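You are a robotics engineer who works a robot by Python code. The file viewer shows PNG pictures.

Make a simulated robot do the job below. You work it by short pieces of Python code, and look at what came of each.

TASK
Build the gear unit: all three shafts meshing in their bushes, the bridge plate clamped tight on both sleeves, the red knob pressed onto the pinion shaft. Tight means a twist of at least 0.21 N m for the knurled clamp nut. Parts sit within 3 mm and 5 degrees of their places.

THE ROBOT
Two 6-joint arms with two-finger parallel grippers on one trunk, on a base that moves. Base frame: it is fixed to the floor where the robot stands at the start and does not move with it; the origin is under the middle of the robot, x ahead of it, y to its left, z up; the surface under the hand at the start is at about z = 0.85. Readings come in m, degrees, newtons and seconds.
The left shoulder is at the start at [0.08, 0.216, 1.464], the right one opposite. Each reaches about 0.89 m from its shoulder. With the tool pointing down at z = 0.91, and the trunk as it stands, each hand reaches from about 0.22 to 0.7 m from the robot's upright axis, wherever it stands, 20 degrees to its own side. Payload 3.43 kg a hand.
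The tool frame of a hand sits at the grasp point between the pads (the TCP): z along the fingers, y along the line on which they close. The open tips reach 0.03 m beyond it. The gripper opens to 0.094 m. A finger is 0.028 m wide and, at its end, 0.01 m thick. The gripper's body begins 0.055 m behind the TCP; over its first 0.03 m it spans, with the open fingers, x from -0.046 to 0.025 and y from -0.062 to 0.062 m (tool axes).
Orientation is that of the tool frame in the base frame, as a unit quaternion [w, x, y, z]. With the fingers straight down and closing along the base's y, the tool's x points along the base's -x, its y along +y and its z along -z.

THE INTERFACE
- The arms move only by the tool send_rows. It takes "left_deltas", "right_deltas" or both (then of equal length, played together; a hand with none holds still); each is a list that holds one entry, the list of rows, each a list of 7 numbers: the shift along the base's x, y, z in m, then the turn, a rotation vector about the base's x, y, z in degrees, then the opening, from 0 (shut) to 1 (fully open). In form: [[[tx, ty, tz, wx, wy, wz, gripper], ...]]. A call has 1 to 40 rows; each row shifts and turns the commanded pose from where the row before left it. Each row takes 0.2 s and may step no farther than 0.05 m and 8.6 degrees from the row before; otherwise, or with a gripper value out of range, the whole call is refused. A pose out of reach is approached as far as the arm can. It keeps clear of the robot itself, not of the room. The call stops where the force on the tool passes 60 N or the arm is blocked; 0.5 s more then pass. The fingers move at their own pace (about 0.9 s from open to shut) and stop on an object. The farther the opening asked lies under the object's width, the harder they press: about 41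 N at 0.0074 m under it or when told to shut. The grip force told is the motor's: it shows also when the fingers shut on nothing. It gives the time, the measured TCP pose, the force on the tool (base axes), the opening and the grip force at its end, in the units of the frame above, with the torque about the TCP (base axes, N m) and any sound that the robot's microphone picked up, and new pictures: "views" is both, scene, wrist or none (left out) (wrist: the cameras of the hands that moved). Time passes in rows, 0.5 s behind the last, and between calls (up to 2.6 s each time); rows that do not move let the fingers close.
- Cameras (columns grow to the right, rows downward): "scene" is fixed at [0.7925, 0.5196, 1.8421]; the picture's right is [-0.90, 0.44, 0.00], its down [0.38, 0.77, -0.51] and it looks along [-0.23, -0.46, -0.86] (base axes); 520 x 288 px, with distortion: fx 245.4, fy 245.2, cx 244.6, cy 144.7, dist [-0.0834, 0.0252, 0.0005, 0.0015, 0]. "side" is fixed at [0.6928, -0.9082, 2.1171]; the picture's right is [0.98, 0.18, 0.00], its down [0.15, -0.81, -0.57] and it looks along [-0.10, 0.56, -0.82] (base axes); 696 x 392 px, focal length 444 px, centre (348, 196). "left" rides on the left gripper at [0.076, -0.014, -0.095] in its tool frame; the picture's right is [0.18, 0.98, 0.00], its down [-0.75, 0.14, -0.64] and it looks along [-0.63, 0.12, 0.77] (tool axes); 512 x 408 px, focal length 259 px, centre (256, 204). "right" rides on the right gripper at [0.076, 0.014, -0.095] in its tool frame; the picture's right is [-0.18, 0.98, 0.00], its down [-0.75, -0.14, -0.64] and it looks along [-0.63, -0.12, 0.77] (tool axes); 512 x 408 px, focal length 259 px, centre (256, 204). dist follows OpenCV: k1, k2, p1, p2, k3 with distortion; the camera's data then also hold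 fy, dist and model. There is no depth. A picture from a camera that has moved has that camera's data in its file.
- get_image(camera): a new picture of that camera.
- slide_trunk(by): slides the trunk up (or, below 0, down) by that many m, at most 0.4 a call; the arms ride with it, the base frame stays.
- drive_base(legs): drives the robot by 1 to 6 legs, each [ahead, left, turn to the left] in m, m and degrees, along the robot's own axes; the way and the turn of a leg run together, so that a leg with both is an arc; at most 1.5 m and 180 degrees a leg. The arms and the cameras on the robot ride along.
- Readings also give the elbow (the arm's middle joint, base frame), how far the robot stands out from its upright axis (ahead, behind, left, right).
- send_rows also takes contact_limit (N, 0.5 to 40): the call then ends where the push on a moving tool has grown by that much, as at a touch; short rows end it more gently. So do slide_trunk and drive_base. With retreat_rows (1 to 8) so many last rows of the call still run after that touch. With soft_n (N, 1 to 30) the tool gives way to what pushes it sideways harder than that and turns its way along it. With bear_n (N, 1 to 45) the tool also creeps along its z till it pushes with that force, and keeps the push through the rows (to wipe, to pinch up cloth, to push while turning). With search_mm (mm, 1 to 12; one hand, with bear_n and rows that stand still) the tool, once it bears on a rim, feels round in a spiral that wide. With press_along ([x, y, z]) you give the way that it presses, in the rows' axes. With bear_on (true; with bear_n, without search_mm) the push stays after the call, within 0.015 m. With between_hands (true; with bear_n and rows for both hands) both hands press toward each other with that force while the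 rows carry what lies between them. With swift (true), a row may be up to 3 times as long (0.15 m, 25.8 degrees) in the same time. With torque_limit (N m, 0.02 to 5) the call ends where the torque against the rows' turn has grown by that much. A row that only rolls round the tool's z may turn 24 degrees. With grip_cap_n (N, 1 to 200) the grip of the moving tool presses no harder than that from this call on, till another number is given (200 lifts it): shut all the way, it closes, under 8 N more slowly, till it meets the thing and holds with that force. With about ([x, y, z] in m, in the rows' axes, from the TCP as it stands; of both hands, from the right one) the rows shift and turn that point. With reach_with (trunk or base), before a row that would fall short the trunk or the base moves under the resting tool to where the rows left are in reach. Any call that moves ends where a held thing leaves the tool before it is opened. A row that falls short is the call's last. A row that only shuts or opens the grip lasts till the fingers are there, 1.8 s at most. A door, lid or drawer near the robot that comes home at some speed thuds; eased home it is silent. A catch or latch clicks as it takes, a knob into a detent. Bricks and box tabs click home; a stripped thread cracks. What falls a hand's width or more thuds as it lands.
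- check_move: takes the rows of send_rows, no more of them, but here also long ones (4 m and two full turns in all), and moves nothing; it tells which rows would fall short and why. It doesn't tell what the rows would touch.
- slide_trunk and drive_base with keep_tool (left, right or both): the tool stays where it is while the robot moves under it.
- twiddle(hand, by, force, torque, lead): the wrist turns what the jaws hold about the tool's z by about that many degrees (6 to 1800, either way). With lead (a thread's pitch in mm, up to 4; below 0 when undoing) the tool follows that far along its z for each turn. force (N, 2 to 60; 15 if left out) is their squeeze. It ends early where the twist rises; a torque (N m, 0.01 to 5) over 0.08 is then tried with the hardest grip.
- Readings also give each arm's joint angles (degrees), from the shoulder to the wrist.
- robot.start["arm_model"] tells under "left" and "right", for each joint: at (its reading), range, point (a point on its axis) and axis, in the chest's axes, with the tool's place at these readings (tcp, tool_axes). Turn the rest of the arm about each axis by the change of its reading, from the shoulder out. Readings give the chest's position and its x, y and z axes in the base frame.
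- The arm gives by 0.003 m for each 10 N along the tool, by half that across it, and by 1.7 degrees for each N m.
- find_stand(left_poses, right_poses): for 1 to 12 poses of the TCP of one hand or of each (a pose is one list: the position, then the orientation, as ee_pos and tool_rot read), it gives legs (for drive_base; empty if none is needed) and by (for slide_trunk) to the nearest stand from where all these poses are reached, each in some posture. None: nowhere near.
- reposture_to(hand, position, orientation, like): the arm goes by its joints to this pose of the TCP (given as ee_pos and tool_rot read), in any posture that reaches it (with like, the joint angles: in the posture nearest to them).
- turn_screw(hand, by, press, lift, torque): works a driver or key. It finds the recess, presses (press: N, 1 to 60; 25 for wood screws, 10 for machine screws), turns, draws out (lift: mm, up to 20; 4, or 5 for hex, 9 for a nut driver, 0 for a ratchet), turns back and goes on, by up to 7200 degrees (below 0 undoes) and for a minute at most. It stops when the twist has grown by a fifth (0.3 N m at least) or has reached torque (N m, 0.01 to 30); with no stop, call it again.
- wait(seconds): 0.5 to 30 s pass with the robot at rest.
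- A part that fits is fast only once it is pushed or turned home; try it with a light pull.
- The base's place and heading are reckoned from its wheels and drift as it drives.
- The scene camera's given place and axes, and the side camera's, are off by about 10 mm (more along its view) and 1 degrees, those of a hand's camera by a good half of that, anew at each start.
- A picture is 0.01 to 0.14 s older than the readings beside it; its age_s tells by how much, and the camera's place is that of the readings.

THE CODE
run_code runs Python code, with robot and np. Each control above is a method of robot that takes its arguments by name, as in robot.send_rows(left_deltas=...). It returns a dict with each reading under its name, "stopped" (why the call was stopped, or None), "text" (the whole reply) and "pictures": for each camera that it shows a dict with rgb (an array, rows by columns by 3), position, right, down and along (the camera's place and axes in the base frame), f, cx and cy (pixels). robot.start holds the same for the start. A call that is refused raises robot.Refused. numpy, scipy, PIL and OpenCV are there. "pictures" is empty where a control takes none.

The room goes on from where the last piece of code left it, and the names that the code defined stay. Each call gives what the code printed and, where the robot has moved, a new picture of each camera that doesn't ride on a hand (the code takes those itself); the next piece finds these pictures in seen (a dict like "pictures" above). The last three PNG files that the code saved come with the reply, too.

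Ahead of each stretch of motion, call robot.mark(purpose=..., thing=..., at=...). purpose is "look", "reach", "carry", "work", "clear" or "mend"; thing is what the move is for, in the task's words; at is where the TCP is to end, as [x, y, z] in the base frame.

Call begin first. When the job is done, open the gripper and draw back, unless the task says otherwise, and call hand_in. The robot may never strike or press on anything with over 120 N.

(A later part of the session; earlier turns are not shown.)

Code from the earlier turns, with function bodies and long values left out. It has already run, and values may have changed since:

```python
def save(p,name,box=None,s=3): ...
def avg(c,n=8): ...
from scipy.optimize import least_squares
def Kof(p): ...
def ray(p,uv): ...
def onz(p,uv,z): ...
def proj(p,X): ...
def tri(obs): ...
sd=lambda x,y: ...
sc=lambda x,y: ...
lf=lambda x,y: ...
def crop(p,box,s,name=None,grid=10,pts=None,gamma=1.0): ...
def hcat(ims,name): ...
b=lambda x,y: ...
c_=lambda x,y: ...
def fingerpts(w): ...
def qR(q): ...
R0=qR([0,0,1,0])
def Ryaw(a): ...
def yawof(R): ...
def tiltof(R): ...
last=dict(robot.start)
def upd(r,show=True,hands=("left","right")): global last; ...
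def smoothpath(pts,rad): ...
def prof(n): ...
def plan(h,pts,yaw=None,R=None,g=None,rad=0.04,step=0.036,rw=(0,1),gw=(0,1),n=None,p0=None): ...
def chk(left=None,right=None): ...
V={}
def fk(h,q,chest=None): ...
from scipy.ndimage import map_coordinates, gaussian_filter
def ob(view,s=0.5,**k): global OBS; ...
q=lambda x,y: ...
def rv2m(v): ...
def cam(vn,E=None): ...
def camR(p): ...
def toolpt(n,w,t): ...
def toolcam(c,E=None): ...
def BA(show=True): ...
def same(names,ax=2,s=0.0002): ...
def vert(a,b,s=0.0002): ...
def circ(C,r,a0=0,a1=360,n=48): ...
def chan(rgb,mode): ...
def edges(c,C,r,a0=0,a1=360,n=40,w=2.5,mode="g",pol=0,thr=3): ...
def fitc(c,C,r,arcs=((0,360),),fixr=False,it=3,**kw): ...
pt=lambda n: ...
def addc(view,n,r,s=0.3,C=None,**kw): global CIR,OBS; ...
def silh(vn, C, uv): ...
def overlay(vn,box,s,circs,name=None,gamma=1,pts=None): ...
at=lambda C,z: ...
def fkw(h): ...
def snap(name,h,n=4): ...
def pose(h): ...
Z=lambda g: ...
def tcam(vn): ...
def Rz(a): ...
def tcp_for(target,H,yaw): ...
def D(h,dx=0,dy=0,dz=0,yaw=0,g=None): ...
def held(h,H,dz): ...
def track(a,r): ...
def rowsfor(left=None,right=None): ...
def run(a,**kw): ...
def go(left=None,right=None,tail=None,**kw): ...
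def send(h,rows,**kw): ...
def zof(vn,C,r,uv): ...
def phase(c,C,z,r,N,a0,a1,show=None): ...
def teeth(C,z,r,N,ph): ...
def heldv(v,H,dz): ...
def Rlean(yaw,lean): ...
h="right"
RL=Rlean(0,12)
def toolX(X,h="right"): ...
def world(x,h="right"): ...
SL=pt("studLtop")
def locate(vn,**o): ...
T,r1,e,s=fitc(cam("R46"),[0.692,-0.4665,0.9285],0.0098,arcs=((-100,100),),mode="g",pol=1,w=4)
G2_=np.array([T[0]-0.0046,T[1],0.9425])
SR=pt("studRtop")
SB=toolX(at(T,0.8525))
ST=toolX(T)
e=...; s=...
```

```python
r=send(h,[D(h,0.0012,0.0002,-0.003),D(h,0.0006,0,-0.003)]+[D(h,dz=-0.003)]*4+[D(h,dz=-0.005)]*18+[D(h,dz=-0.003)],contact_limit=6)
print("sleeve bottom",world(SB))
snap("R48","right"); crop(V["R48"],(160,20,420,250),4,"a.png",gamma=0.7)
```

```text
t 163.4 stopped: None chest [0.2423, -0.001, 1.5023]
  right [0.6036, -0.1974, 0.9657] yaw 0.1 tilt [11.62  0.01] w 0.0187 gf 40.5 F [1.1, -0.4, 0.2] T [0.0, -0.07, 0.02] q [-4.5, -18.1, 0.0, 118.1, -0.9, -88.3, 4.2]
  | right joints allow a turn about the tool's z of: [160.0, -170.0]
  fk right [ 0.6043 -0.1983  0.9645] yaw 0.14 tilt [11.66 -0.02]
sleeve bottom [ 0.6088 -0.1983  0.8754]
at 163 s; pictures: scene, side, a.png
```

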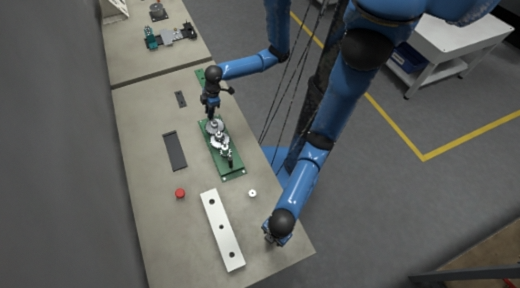

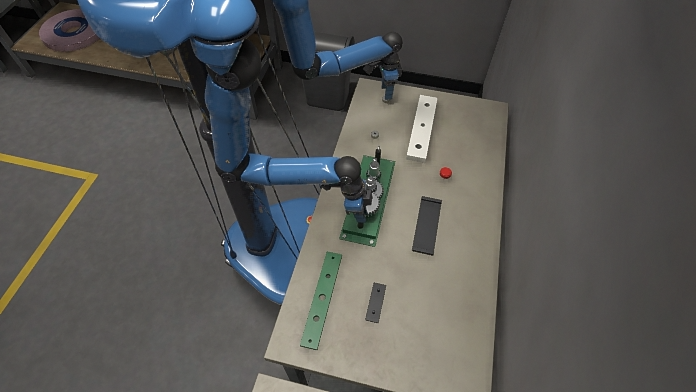

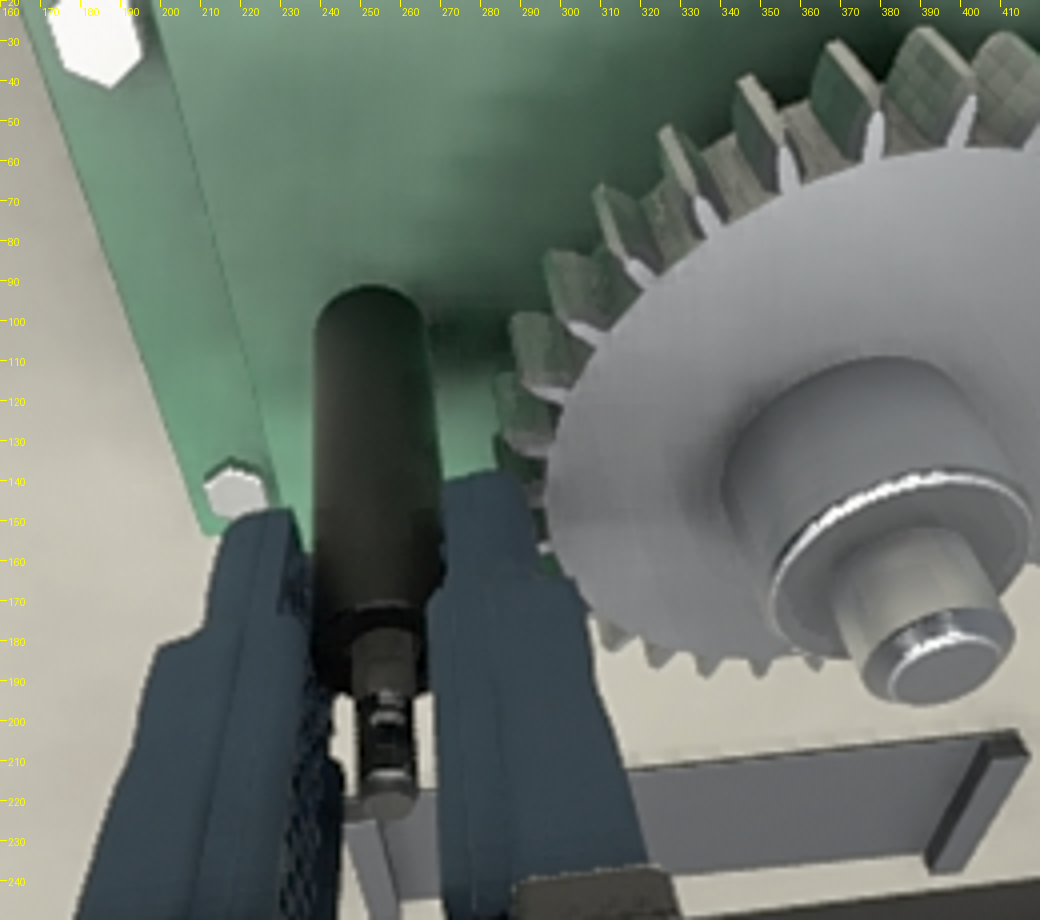

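```python
robot.mark(purpose="clear",thing="second sleeve",at=list(at(SR,1.02)))
r=send(h,[D(h,dz=-0.001),D(h,g=0.34),D(h,dz=0.012,g=0.34),D(h,dz=0.026,g=0.34),D(h,dz=0.02,g=0.34)])
snap("R49","right")
PC=(pt("ph1")+pt("ph5"))/2
robot.mark(purpose="reach",thing="bridge plate",at=list(at(PC,0.884)))
r=go(right=dict(pts=[[0.58,-0.31,1.02],at(PC,0.99)+[0,0.004,0],at(PC,0.955)+[0,0.004,0]],yaw=-92.7,g=0.78,rad=0.05,rw=(0.05,0.9)),tail=dict(right=[Z(0.78)]))
snap("R50","right")
crop(V["R49"],(180,20,480,200),4,"a.png",gamma=0.7)
overlay("R50",(100,0,400,270),4,[(pt("ph2"),0.0065),(pt("ph3"),0.0105),(pt("ph4"),0.0085),(pt("ph5"),0.0045)],"b.png")
```

```text
t 165.0 stopped: None chest [0.2423, -0.001, 1.5023]
  right [0.6032, -0.1965, 1.0225] yaw 0.1 tilt [11.62  0.01] w 0.0317 gf 0.0 F [0.9, 0.1, 0.2] T [0.01, 0.0, 0.03] q [-4.7, -16.7, 0.0, 127.7, -0.9, -99.2, 4.3]
  | right joints allow a turn about the tool's z of: [160.0, -170.0]
  fk right [ 0.6039 -0.1973  1.0234] yaw 0.06 tilt [11.75  0.04]
t 169.5 stopped: None chest [0.2422, -0.0011, 1.5023]
  right [0.5323, -0.4444, 0.9538] yaw -92.8 tilt [-0.16  0.17] w 0.0739 gf 0.0 F [-0.3, 0.1, 0.6] T [-0.01, 0.01, -0.01] q [47.0, -6.9, 0.0, 107.2, 0.0, -100.6, 45.6]
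  | right joints allow a turn about the tool's z of: [120.0, -210.0]
  fk right [ 0.5334 -0.4448  0.9537] yaw -92.70 tilt [-0.2   0.21]
at 170 s; pictures: scene, side, a.png, b.png
```

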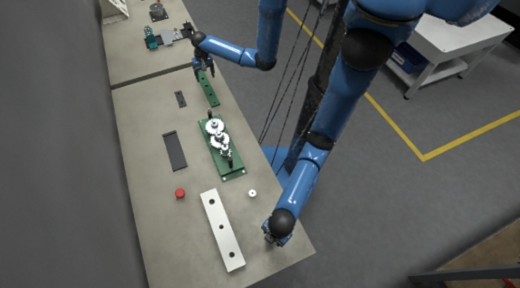

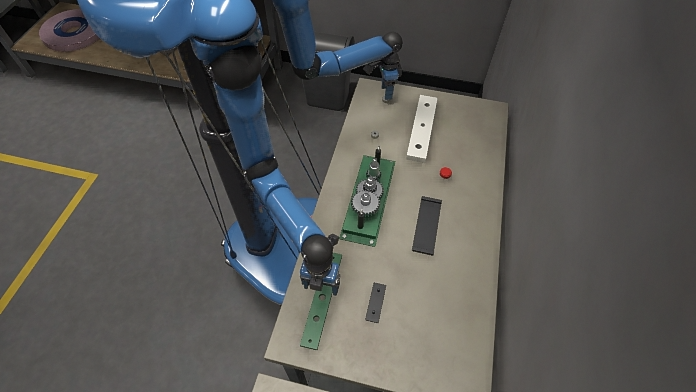

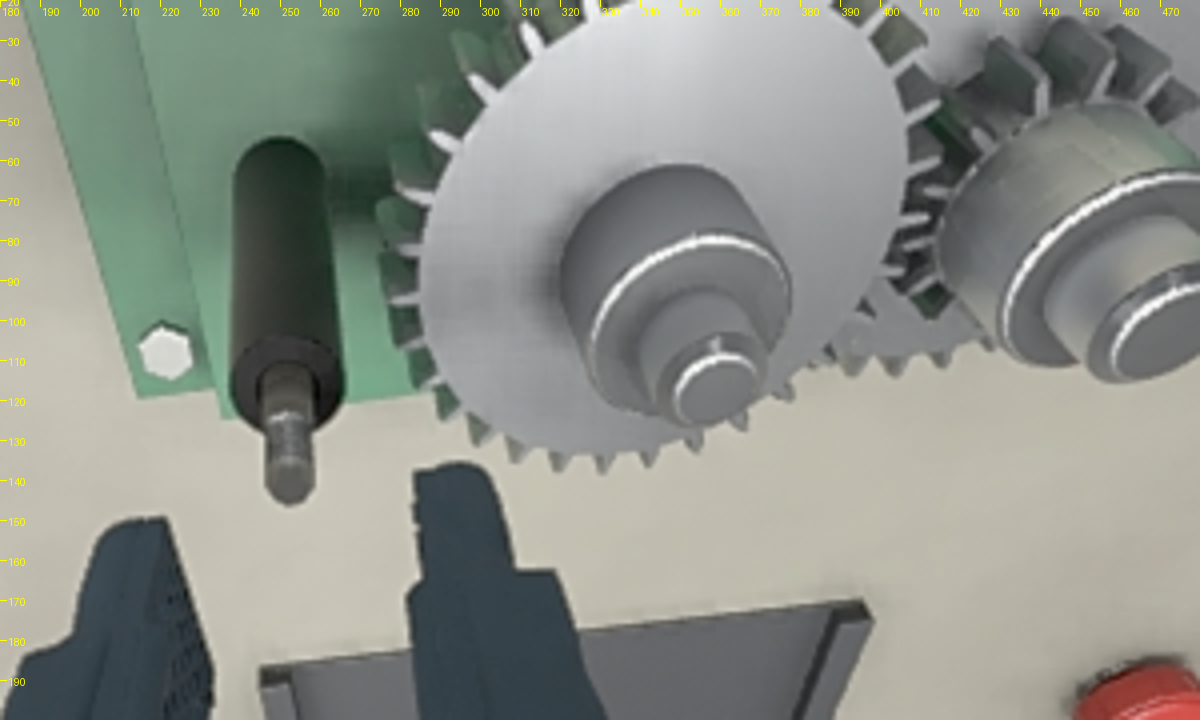

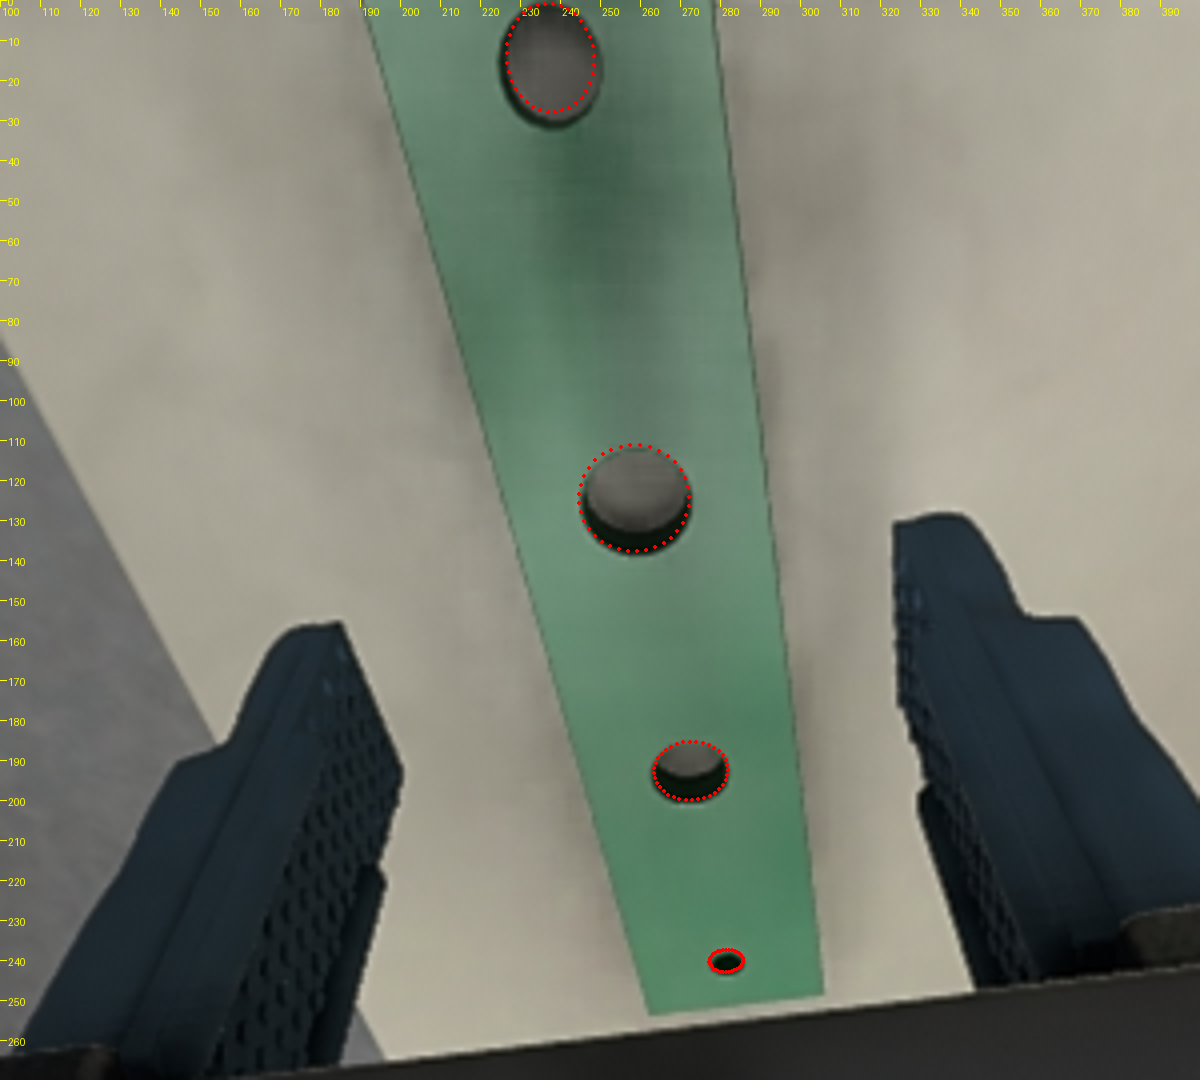

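```python
c=cam("R50"); HOLE={}
for n,r_ in(("ph2",0.0075),("ph3",0.011),("ph4",0.009),("ph5",0.0045)):
    C_,rr,e,s=fitc(c,pt(n)+[0,-0.0008,0],r_,mode="gr",pol=1,thr=1.5,w=2.5); HOLE[n]=C_; print(n,C_,2*rr,s,len(e))
    C_,rr,e,s=fitc(c,C_,rr,arcs=((190,350),),mode="G",pol=1,thr=1.5,w=1.5,fixr=True); print("    far edge",C_)
print([np.linalg.norm(HOLE[a]-HOLE[b]) for a,b in(("ph2","ph3"),("ph3","ph4"),("ph4","ph5"))],np.degrees(np.arctan2(*(HOLE["ph2"]-HOLE["ph5"])[[1,0]])))
def lineedge(c,A,B,n=40,w=3,mode="gr",pol=0,thr=1.5):
    I=gaussian_filter(chan(c["rgb"],mode),0.5); u=proj(c,np.linspace(A,B,n)); t=u[-1]-u[0]; nr=np.array([t[1],-t[0]])/np.linalg.norm(t); s=np.arange(-w-.5,w+.51,0.1); out=[]
    for a in u:
        Q=a+s[:,None]*nr
        if Q.min()<1 or Q[:,0].max()>I.shape[1]-1 or Q[:,1].max()>I.shape[0]-1: continue
        v=map_coordinates(I,[Q[:,1]-0.5,Q[:,0]-0.5],order=3,mode="nearest",prefilter=False); g=np.gradient(v)*10; g=np.abs(g) if pol==0 else g*pol; i=np.argmax(g)
        if 3<i<len(s)-4 and g[i]>thr: out.append(Q[i])
    e=np.array(out); X=onz(c,e,A[2])[:,:2]; d=(np.array(B)-A)[:2]; d/=np.linalg.norm(d); m=np.array([-d[1],d[0]]); o=(np.array(A)[:2]+np.array(B)[:2])/2
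    s=least_squares(lambda x:(X-o)@m-x[0]-x[1]*((X-o)@d),[0,0],loss="cauchy",f_scale=0.0002)
    return o+m*s.x[0],np.degrees(np.arctan2(d[1],d[0])+np.arctan(s.x[1])),np.median(np.abs(s.fun)),e
zt=pt("ph3")[2]
a1=lineedge(c,onz(c,(193,8),zt),onz(c,(261,250),zt)); a2=lineedge(c,onz(c,(278.5,8),zt),onz(c,(305.5,245),zt)); print(a1[:3],a2[:3])
dirv=np.array([np.cos(np.radians(a1[1])),np.sin(np.radians(a1[1]))]); nrm=np.array([-dirv[1],dirv[0]]); print("width",(a2[0]-a1[0])@nrm,"hole off-centre",(HOLE["ph3"][:2]-(a1[0]+a2[0])/2)@nrm)
d=ray(c,(259,133))[0]; far=HOLE["ph3"][:2]+0.0107*d[:2]/np.linalg.norm(d[:2]); t=np.linalg.norm(far-c["position"][:2])/np.linalg.norm(d[:2]); print("bottom z",c["position"][2]+t*d[2])
```

```text
ph2 [ 0.5367 -0.3807  0.8592] 0.01451124342220413 9.115855622870929e-05 37
    far edge [ 0.5368 -0.3813  0.8592]
ph3 [ 0.5335 -0.4497  0.8592] 0.020654834923479387 0.00010510142791106958 39
    far edge [ 0.5335 -0.4499  0.8592]
ph4 [ 0.5304 -0.5157  0.8592] 0.017506202598469144 0.00015354913605254787 41
    far edge [ 0.5304 -0.5157  0.8592]
ph5 [ 0.5274 -0.5816  0.8592] 0.007566251535528662 0.00015795476372128914 45
    far edge [ 0.5273 -0.5821  0.8592]
[np.float64(0.06910349172045491), np.float64(0.06609841326981564), np.float64(0.0659644341374701)] 87.34516163787619
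(array([ 0.5072, -0.4807]), np.float64(-92.5908534217812), np.float64(4.312484980370888e-05)) (array([ 0.5565, -0.4881]), np.float64(-92.68511805096357), np.float64(4.4502478254586245e-05))
width 0.04965740514870566 hole off-centre 6.328000137570961e-05
bottom z 0.8477694535928391
at 170 s; pictures: none, as the robot has not moved
```

```python
GP_=np.array([0.5337,-0.4457,0.8835])
r=go(right=dict(pts=[at(GP_,0.92),GP_],yaw=-92.65,g=0.7,step=0.02),tail=dict(right=[Z(0.7),Z(0)]))
snap("R51","right"); zPl=pose(h)[0][2]
if 0.046<last["right_width"]<0.053:
    robot.mark(purpose="carry",thing="bridge plate",at=list(at(pt("boreL"),0.984)))
    r=send(h,[D(h,dz=z) for z in(0.004,0.010,0.016)])
    snap("R52","right")
    hcat([crop(V["R51"],(150,0,370,270),3),crop(V["R52"],(150,0,370,270),3)],"a.png")
    for v in("R51","R52"):
        tc=tcam(v); zt_=0.8592-zPl
        for n,x_,r_ in(("ph2",-0.065,0.007),("ph3",0.004,0.0105),("ph4",0.07,0.009)):
            try: C_,rr,e,s=fitc(tc,[x_,0,zt_],r_,mode="gr",pol=1,thr=1.5,w=4); print(v,n,C_,2*rr,s,len(e))
            except Exception as ex: print(n,ex)
```

```text
t 172.1 stopped: None chest [0.2421, -0.001, 1.5023]
  right [0.5337, -0.4466, 0.8843] yaw -92.7 tilt [0.08 0.08] w 0.05 gf 40.8 F [1.3, -0.5, -0.2] T [-0.17, 0.09, 0.0] q [47.1, -6.2, 0.0, 94.0, 0.1, -87.9, 45.5]
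  | right joints allow a turn about the tool's z of: [120.0, -210.0]
  fk right [ 0.5346 -0.4464  0.8841] yaw -92.70 tilt [0.02 0.13]
t 173.1 stopped: None chest [0.2424, -0.0013, 1.5023]
  right [0.5335, -0.4457, 0.9121] yaw -92.7 tilt [0.09 0.24] w 0.05 gf 41.4 F [-0.2, 0.0, -4.8] T [0.01, 0.0, 0.02] q [47.1, -6.9, 0.0, 100.0, 0.1, -93.2, 45.5]
  | right joints allow a turn about the tool's z of: [120.0, -210.0]
  fk right [ 0.5339 -0.4456  0.9134] yaw -92.70 tilt [0.01 0.14]
R51 ph2 [-0.065  -0.0003 -0.0249] 0.014841024799070245 6.648375965687027e-05 45
R51 ph3 [ 0.0043 -0.0002 -0.0249] 0.021118824651017255 0.00021009333997987364 44
R51 ph4 [ 0.0705 -0.0001 -0.0249] 0.017522866540348542 0.0001076904008687564 28
R52 ph2 [-0.0651 -0.0003 -0.0249] 0.014782706779194051 0.00013187323336228 32
R52 ph3 [ 0.0046  0.0001 -0.0249] 0.021565785883258966 0.000222944175866223 33
R52 ph4 [ 0.0707 -0.0001 -0.0249] 0.017594697339556976 9.219350986126056e-05 28
at 173 s; pictures: scene, side, a.png
```

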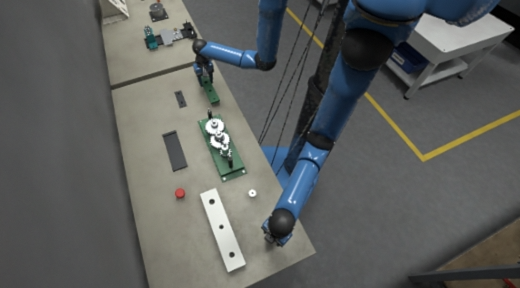

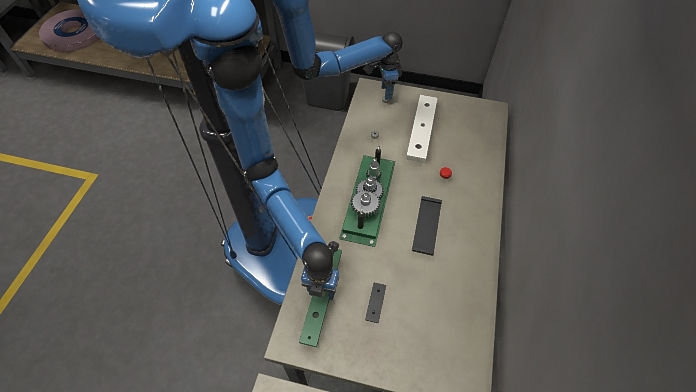

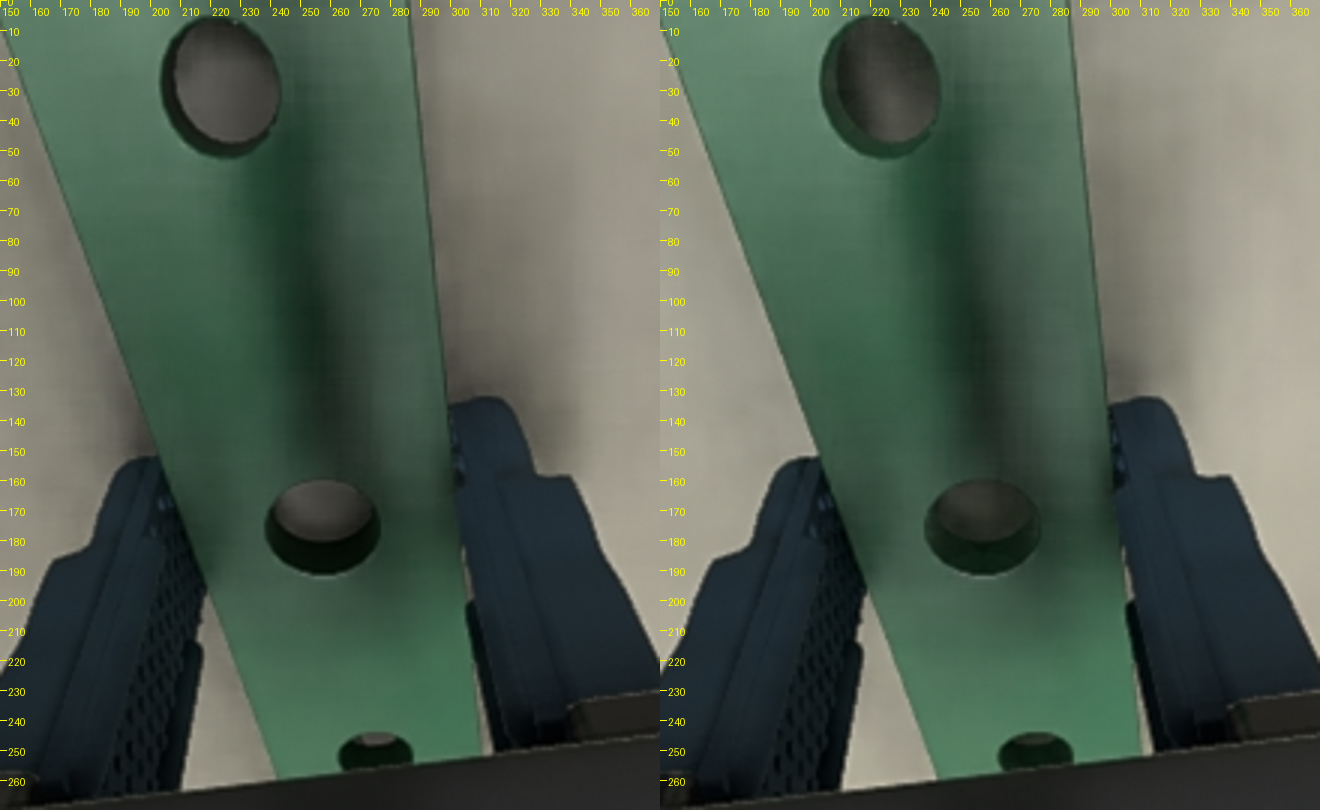

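```python
r=go(right=dict(pts=[[0.536,-0.44,1.027],[0.6154,-0.0625,1.027]],yaw=-93.5,rad=0.05,step=0.03),tail=dict(right=[D(h,dz=-0.003),Z(0),Z(0)]))
snap("R53","right"); snap("si53","side"); snap("L53","left")
overlay("R53",(60,0,460,270),3.2,[(pt("tipP"),0.004),(pt("tipC"),0.008),(pt("gA"),0.04125),(at(pt("boreM"),0.9235),0.04125)],"a.png",gamma=0.8)
crop(V["si53"],(340,130,410,250),8,"b.png")
```

```text
t 178.2 stopped: None chest [0.2427, -0.0012, 1.5023]
  right [0.6158, -0.0635, 1.0231] yaw -93.3 tilt [-0.17 -0.16] w 0.05 gf 40.8 F [0.5, -0.7, -3.9] T [0.0, -0.05, -0.01] q [-27.6, -1.9, 0.0, 115.0, 0.0, -113.2, 120.8]
  | right joints allow a turn about the tool's z of: [50.0, -290.0]
  fk right [ 0.6158 -0.0639  1.0246] yaw -93.30 tilt [-0.09 -0.04]
at 178 s; pictures: scene, side, a.png, b.png
```

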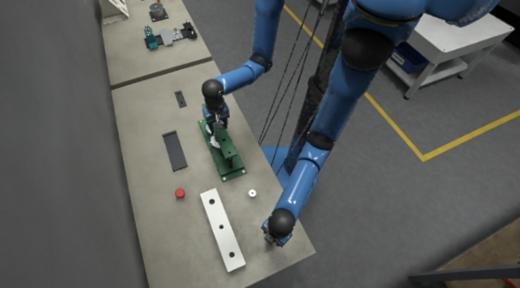

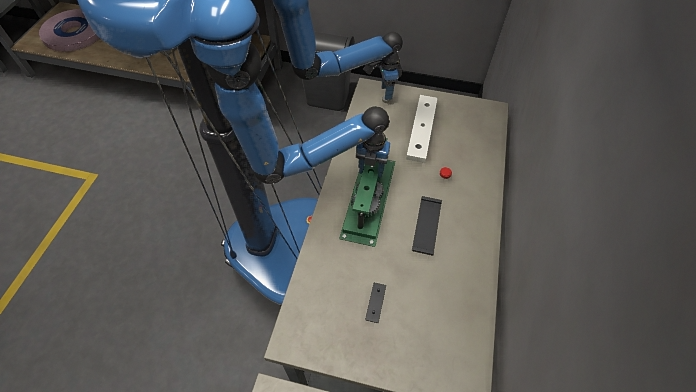

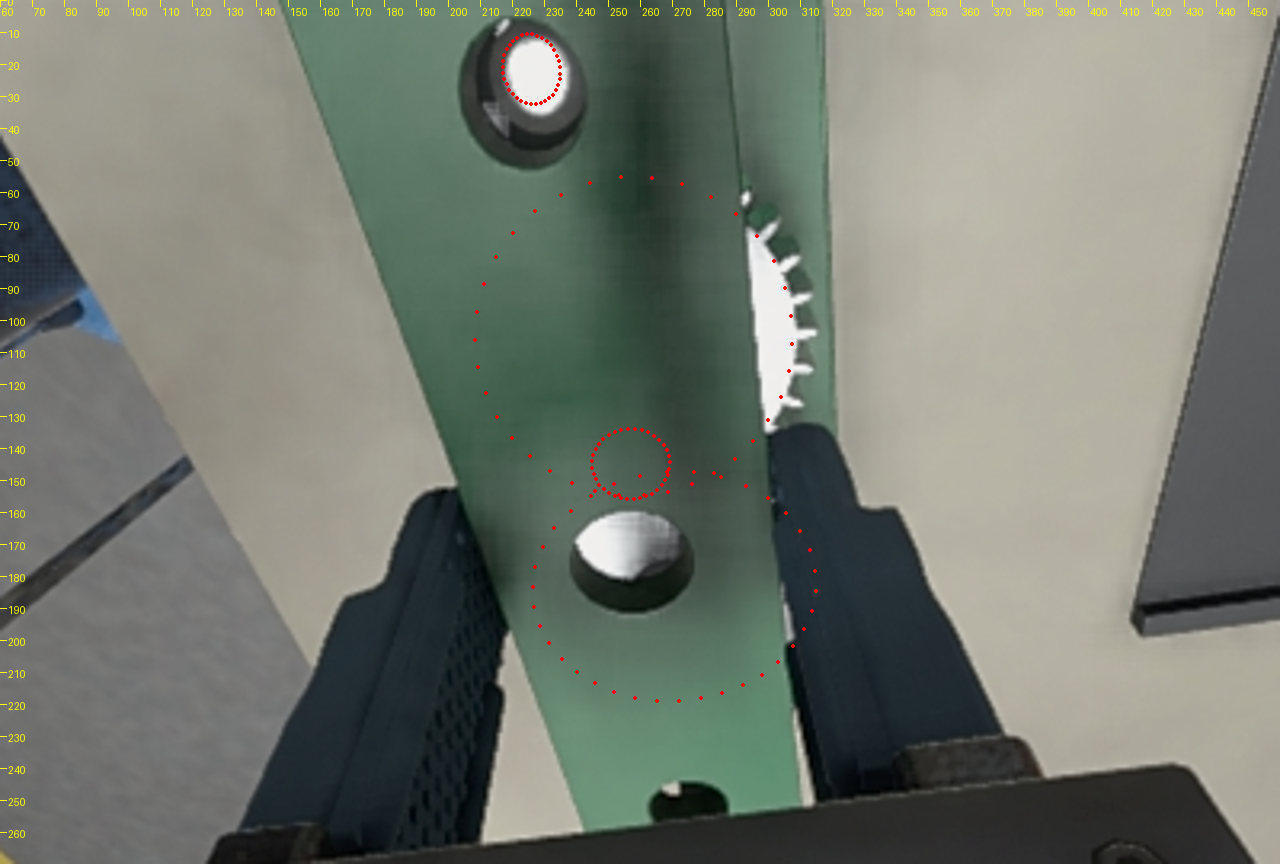

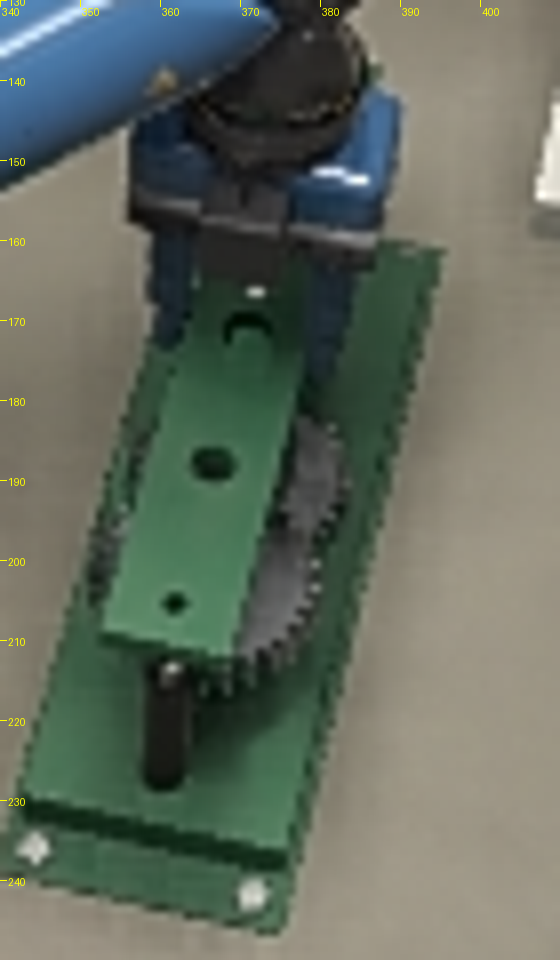

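```python
def platecheck(v):
    c=cam(v); p,R=V[v]["fk"]; zt=p[2]-0.0249
    h2=p+R@R0.T@np.array([-0.065,-0.0002,-0.0249])
    C2,rr,e,s=fitc(c,h2,0.0074,mode="gr",pol=1,thr=1.0,w=2); print("hole",h2,C2,2*rr,s)
    d=R@R0.T@np.array([1.,0,0]); m=R@R0.T@np.array([0,1.,0]); o=at(p,zt)
    a1=lineedge(c,o-0.025*m-0.065*d,o-0.025*m-0.015*d); a2=lineedge(c,o+0.025*m-0.068*d,o+0.025*m-0.02*d,mode="g")
    print("plate edges",a1[:3],a2[:3]); return c,C2
c,C2=platecheck("R53")
Tp,rr,e,s=fitc(c,onz(c,(227.5,23.5),0.9793),0.004,mode="g",pol=-1,w=2); print("pinion tip",Tp,2*rr,s,"vs",pt("tipP"))
a3=lineedge(c,onz(c,(317,4),0.8735),onz(c,(321.2,132),0.8735)); print("base edge",a3[:3])
Gg,rr,e,s=fitc(c,pt("gA"),0.04135,arcs=((-25,35),),mode="g",pol=-1,w=2,fixr=True); print("big gear",Gg,s,"vs",pt("gA"))
print("base edge dir from fit",np.degrees(np.arctan2(*(pt("topRf")-pt("topLf"))[[1,0]])),np.degrees(np.arctan2(*(pt("studRtop")-pt("studLtop"))[[1,0]])))
dv=(pt("topRf")-pt("topLf"))[:2]; dv/=np.linalg.norm(dv); mv=np.array([-dv[1],dv[0]])
print("edge to row",(pt("topRf")[:2]-pt("studRtop")[:2])@mv,(pt("topLf")[:2]-pt("studLtop")[:2])@mv,"edge to hole",(a3[0]-C2[:2])@mv)
```

```text
hole [0.6193 0.001  0.9996] [0.6192 0.0009 0.9996] 0.014904001957326097 5.97433893885249e-05
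plate edges (array([ 0.5931, -0.0226]), np.float64(-92.98914721499033), np.float64(2.8960408350156444e-05)) (array([ 0.6429, -0.0214]), np.float64(-93.54093802195678), np.float64(5.953348768381499e-05))
pinion tip [0.619  0.0011 0.9793] 0.008570708360550357 8.625023236470241e-05 vs [0.6185 0.0021 0.9793]
base edge (array([ 0.6723, -0.0625]), np.float64(-93.5078400356842), np.float64(7.686056287822403e-05))
big gear [ 0.6161 -0.0685  0.9035] 0.00012392229692047006 vs [ 0.6154 -0.0673  0.9035]
base edge dir from fit -93.42471183940499 -93.50721065578591
edge to row 0.05439138484317324 0.0540118053403451 edge to hole 0.05682827320865299
at 178 s; pictures: none, as the robot has not moved
```

```python
r=send(h,[D(h,0.0005,-0.0001,-0.004,-0.15),D(h,0.0002,-0.0001,-0.004,-0.07),D(h,dz=-0.003),D(h,dz=-0.0025)],contact_limit=5)
snap("R54","right"); c,C2=platecheck("R54")
Tp,rr,e,s=fitc(c,pt("tipP")+[0.0005,-0.001,0],0.0042,mode="g",pol=-1,w=3); print("pinion tip",Tp,2*rr,s)
u=proj(c,np.array([[0.676,0.0,0.8735],[0.669,-0.11,0.8735]])); print(u)
a3=lineedge(c,np.array([0.6765,0.004,0.8735]),np.array([0.6695,-0.108,0.8735])); print("base edge",a3[:3])
Gg,rr,e,s=fitc(c,pt("gA")+[0.0007,-0.001,0],0.04135,arcs=((-25,35),),mode="g",pol=-1,w=2,fixr=True); print("big gear",Gg,s,"ph3",held(h,[0.0043,-0.0002],-0.0345))
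crop(V["R54"],(140,0,380,270),3.5,"a.png",pts=np.vstack([a3[3],e]),gamma=0.8)
```

```text
t 179.4 stopped: None chest [0.2422, -0.0012, 1.5023]
  right [0.6159, -0.0611, 1.0103] yaw -93.7 tilt [-0.17 -0.16] w 0.05 gf 40.7 F [-0.6, -0.9, -4.3] T [0.02, -0.01, 0.03] q [-27.7, -2.4, 0.0, 112.9, 0.1, -110.8, 121.3]
  | right joints allow a turn about the tool's z of: [50.0, -290.0]
  fk right [ 0.6149 -0.0632  1.0105] yaw -93.67 tilt [-0.3  -0.05]
hole [0.6187 0.0017 0.9855] [0.6186 0.0016 0.9855] 0.014854382089140975 8.466002040982496e-05
plate edges (array([ 0.5923, -0.0216]), np.float64(-93.41435565872182), np.float64(3.146884835381346e-05)) (array([ 0.6422, -0.0208]), np.float64(-93.91210186236789), np.float64(5.401621211782425e-05))
pinion tip [0.6182 0.0015 0.9793] 0.008663895597515719 0.00013092576930178755
[[321.4176 -14.1245]
 [325.37   134.4075]]
base edge (array([ 0.6714, -0.0519]), np.float64(-93.37571262688931), np.float64(6.82978355822952e-05))
big gear [ 0.6148 -0.0681  0.9035] 0.00012816857859593173 ph3 [ 0.6143 -0.0675  0.976 ]
at 179 s; pictures: scene, side, a.png
```

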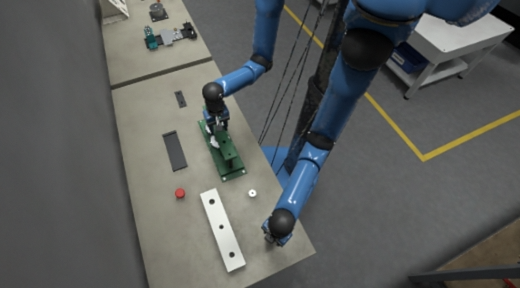

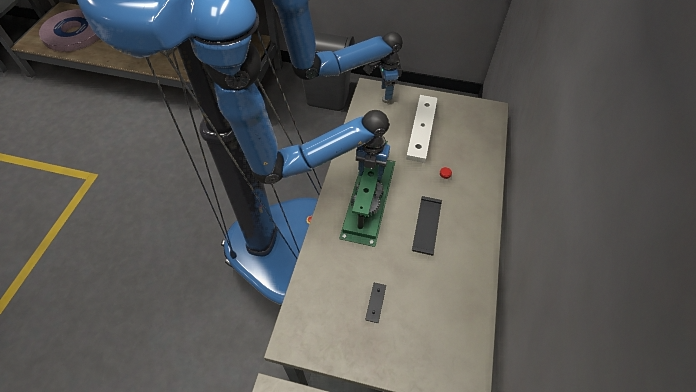

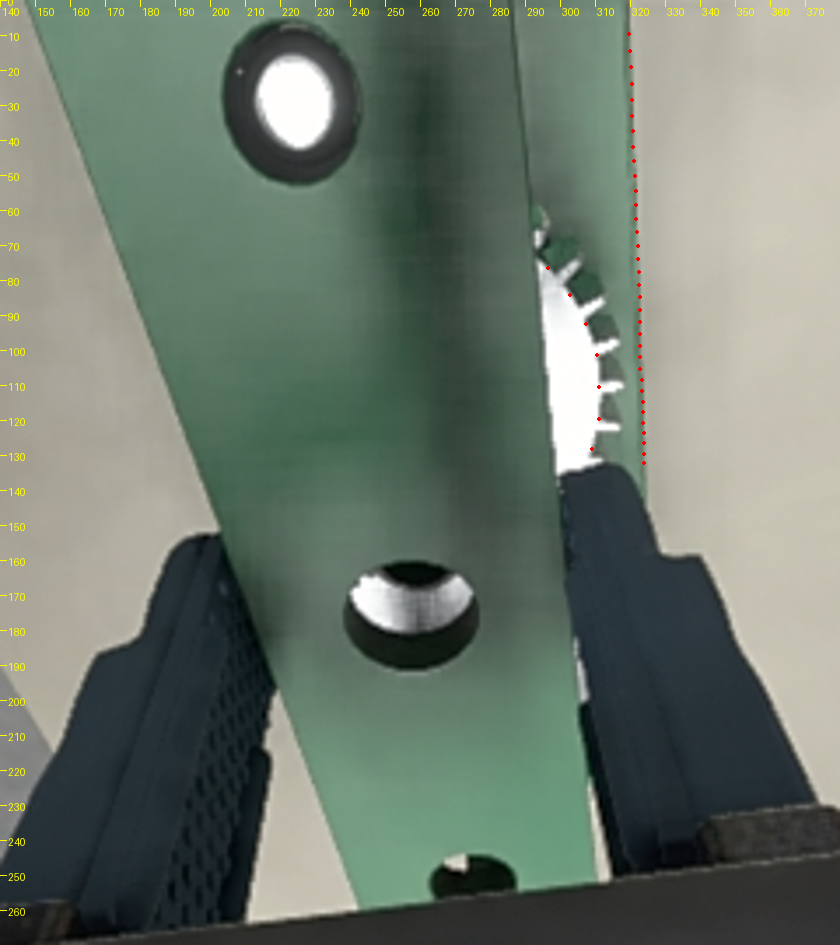

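```python
r=send(h,[D(h,0.0003,-0.0002,-0.002,0.08)]+[D(h,dz=-0.002)]*3+[D(h,dz=-0.003)]*6+[D(h,dz=-0.002)],contact_limit=6)
print("plate bottom",held(h,[0.0043,-0.0002],-0.0345))
snap("R55","right"); snap("si55","side")
hcat([crop(V["R55"],(140,0,380,270),3.5,gamma=0.8),crop(V["si55"],(340,130,410,250),8)],"a.png")
```

```text
t 181.5 stopped: stopped in row 8 (right hand): the force on the tool changed by as much as was asked; the commanded pose now lies on the row's line, as far along as the tool got chest [0.2427, -0.0011, 1.5022]
  right [0.615, -0.0639, 0.9969] yaw -93.6 tilt [-0.31  0.33] w 0.05 gf 41.8 F [-0.4, 0.1, -4.5] T [0.18, 0.03, 0.11] q [-27.3, -2.9, 0.0, 110.9, 0.3, -108.1, 120.9]
  | right joints allow a turn about the tool's z of: [50.0, -290.0]
  | stopped in row 8 (right hand): the force on the tool changed by as much as was asked; the commanded pose now lies on the row's line, as far along as the tool got
  fk right [ 0.6165 -0.0643  0.9965] yaw -93.61 tilt [-0.22  0.21]
plate bottom [ 0.6159 -0.0684  0.9619]
at 182 s; pictures: scene, side, a.png
```

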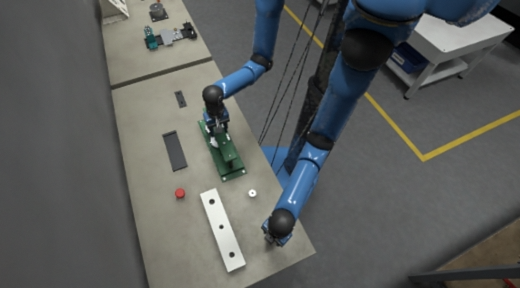

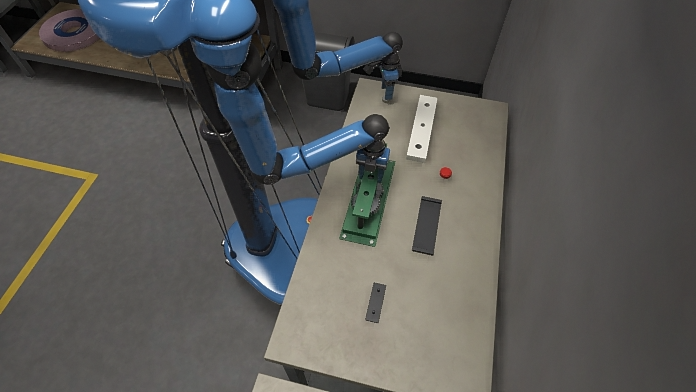

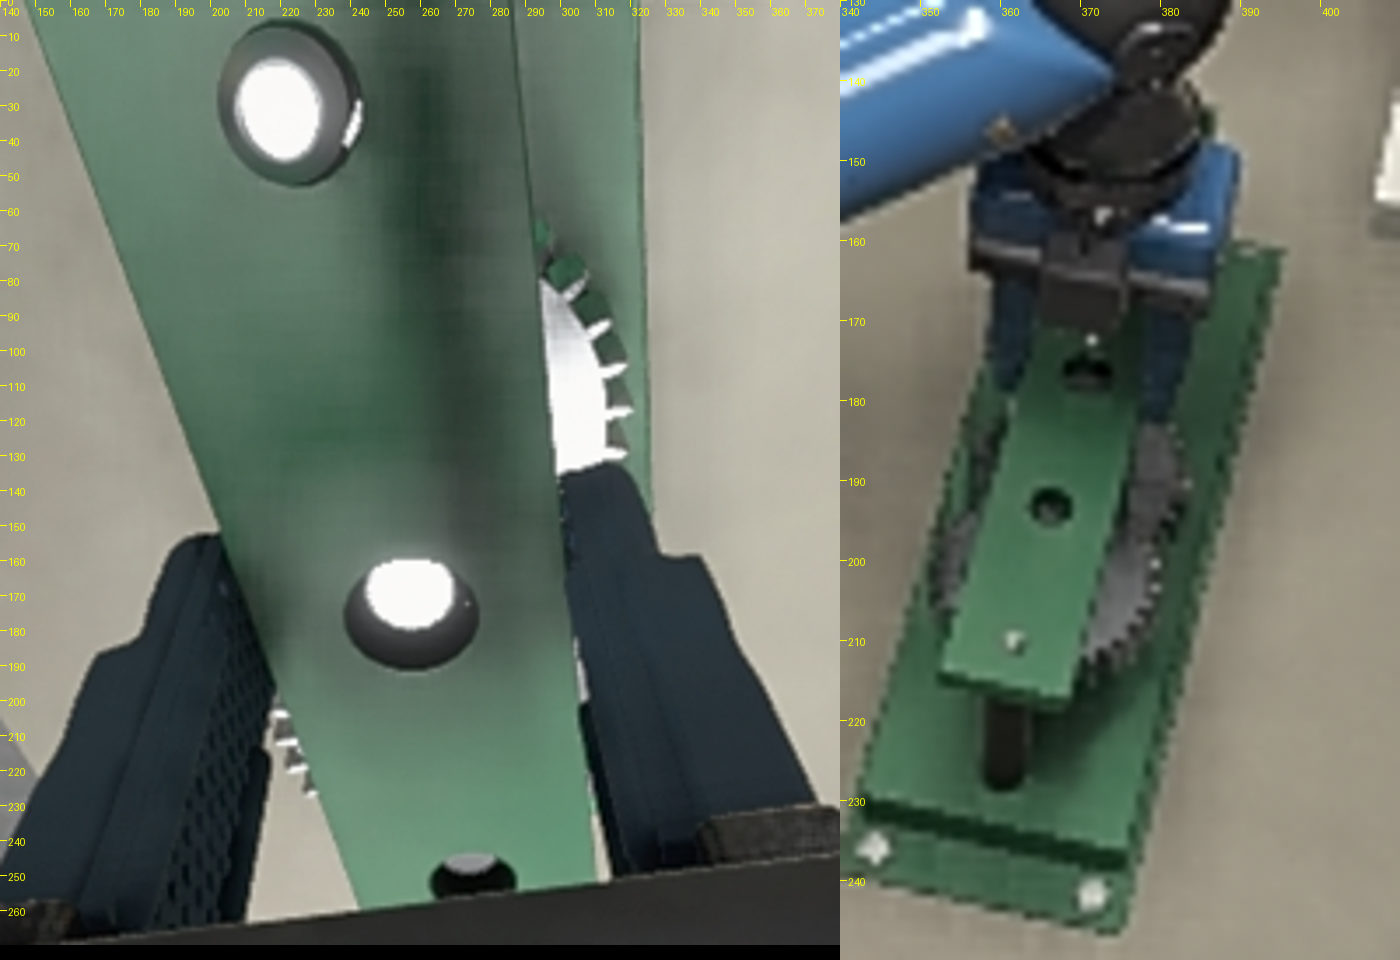

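```python
r=send(h,[D(h)]*8,bear_n=8)
print("plate bottom",held(h,[0.0043,-0.0002],-0.0345))
snap("R56","right"); snap("si56","side")
hcat([crop(V["R56"],(140,0,380,270),3.5,gamma=0.8),crop(V["si56"],(340,130,410,250),8)],"a.png")
```

```text
t 183.5 stopped: None chest [0.2411, -0.0006, 1.5015]
  right [0.6158, -0.0643, 0.9919] yaw -93.7 tilt [-0.14  0.81] w 0.05 gf 40.9 F [-1.6, -4.7, 0.8] T [0.42, 0.06, 0.13] q [-27.0, -3.1, 0.0, 110.4, 0.8, -107.1, 120.8]
  | right joints allow a turn about the tool's z of: [50.0, -290.0]
  fk right [ 0.6157 -0.0633  0.9921] yaw -93.67 tilt [-0.14  0.8 ]
plate bottom [ 0.6152 -0.0671  0.9575]
at 183 s; pictures: scene, side, a.png
```

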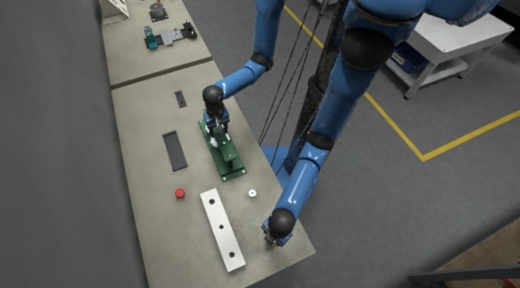

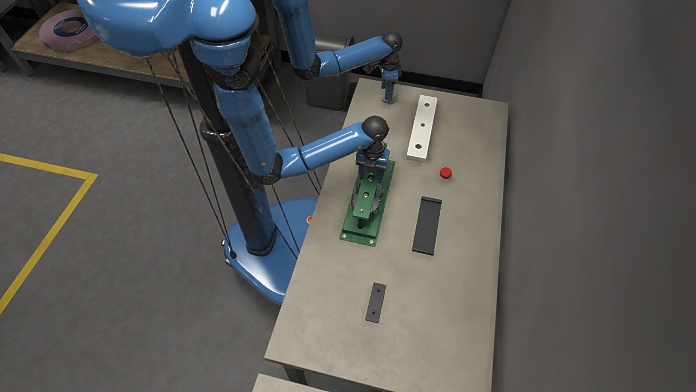

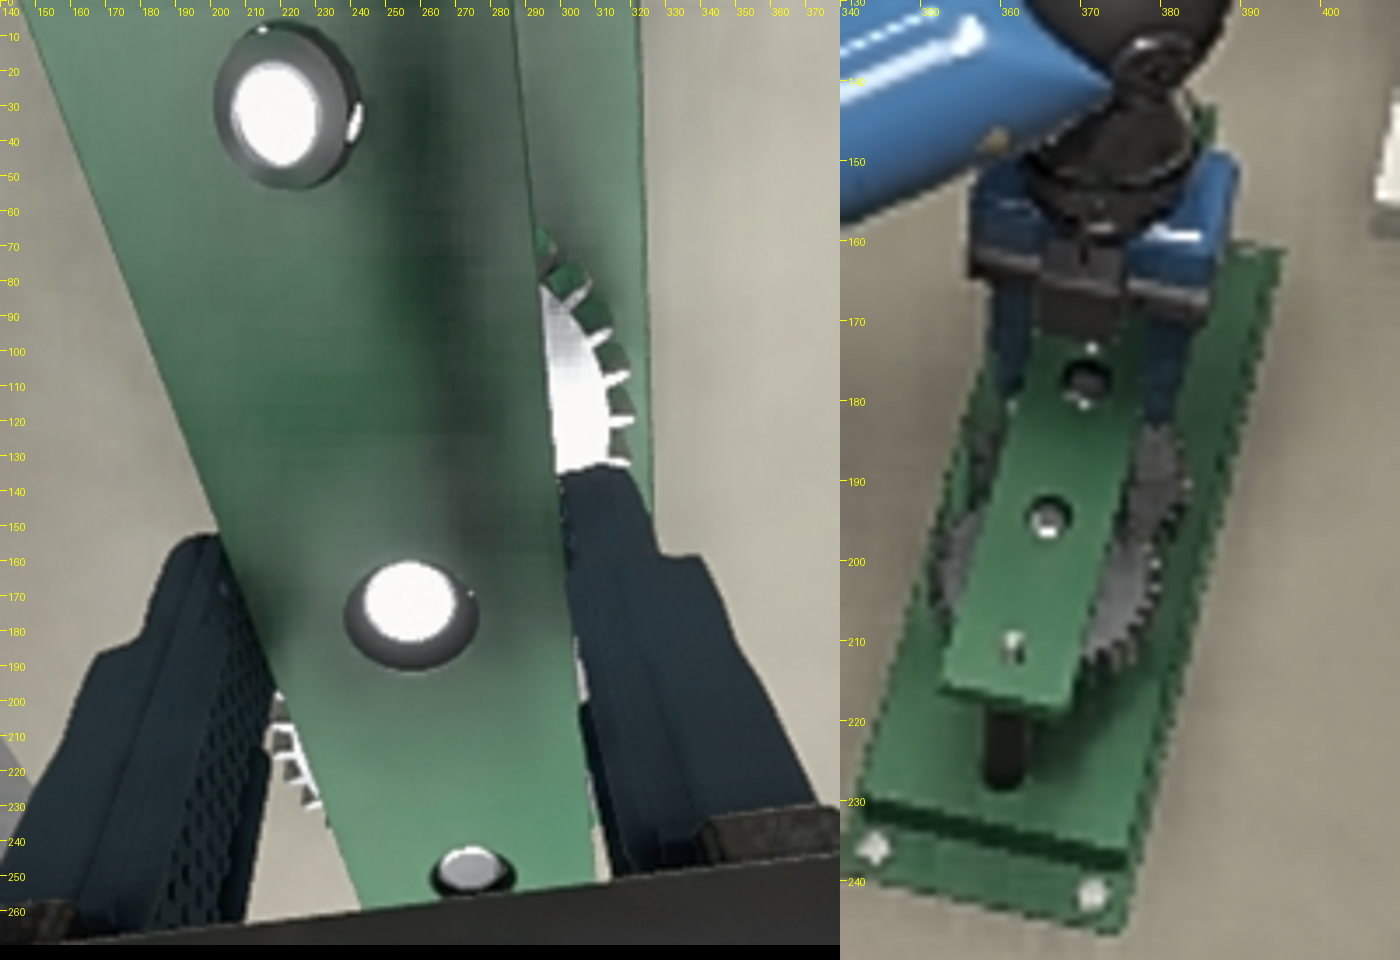

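```python
r=send(h,[D(h,-0.0002,-0.0007),D(h,-0.0001,-0.0004)]+[D(h)]*6,bear_n=7)
print("plate bottom",held(h,[0.0043,-0.0002],-0.0345))
snap("R57","right"); snap("si57","side")
hcat([crop(V["R57"],(140,0,380,270),3.5,gamma=0.8),crop(V["si57"],(340,130,410,250),8)],"a.png")
```

```text
t 185.2 stopped: None chest [0.2407, -0.0002, 1.5015]
  right [0.6152, -0.0643, 0.9912] yaw -93.6 tilt [-0.3   0.82] w 0.05 gf 40.8 F [-3.4, -2.4, 2.8] T [0.46, 0.08, 0.12] q [-26.9, -3.1, 0.0, 110.1, 0.9, -106.9, 120.6]
  | right joints allow a turn about the tool's z of: [50.0, -290.0]
  fk right [ 0.6156 -0.0633  0.9906] yaw -93.54 tilt [-0.25  0.82]
plate bottom [ 0.6149 -0.0671  0.956 ]
at 185 s; pictures: scene, side, a.png
```

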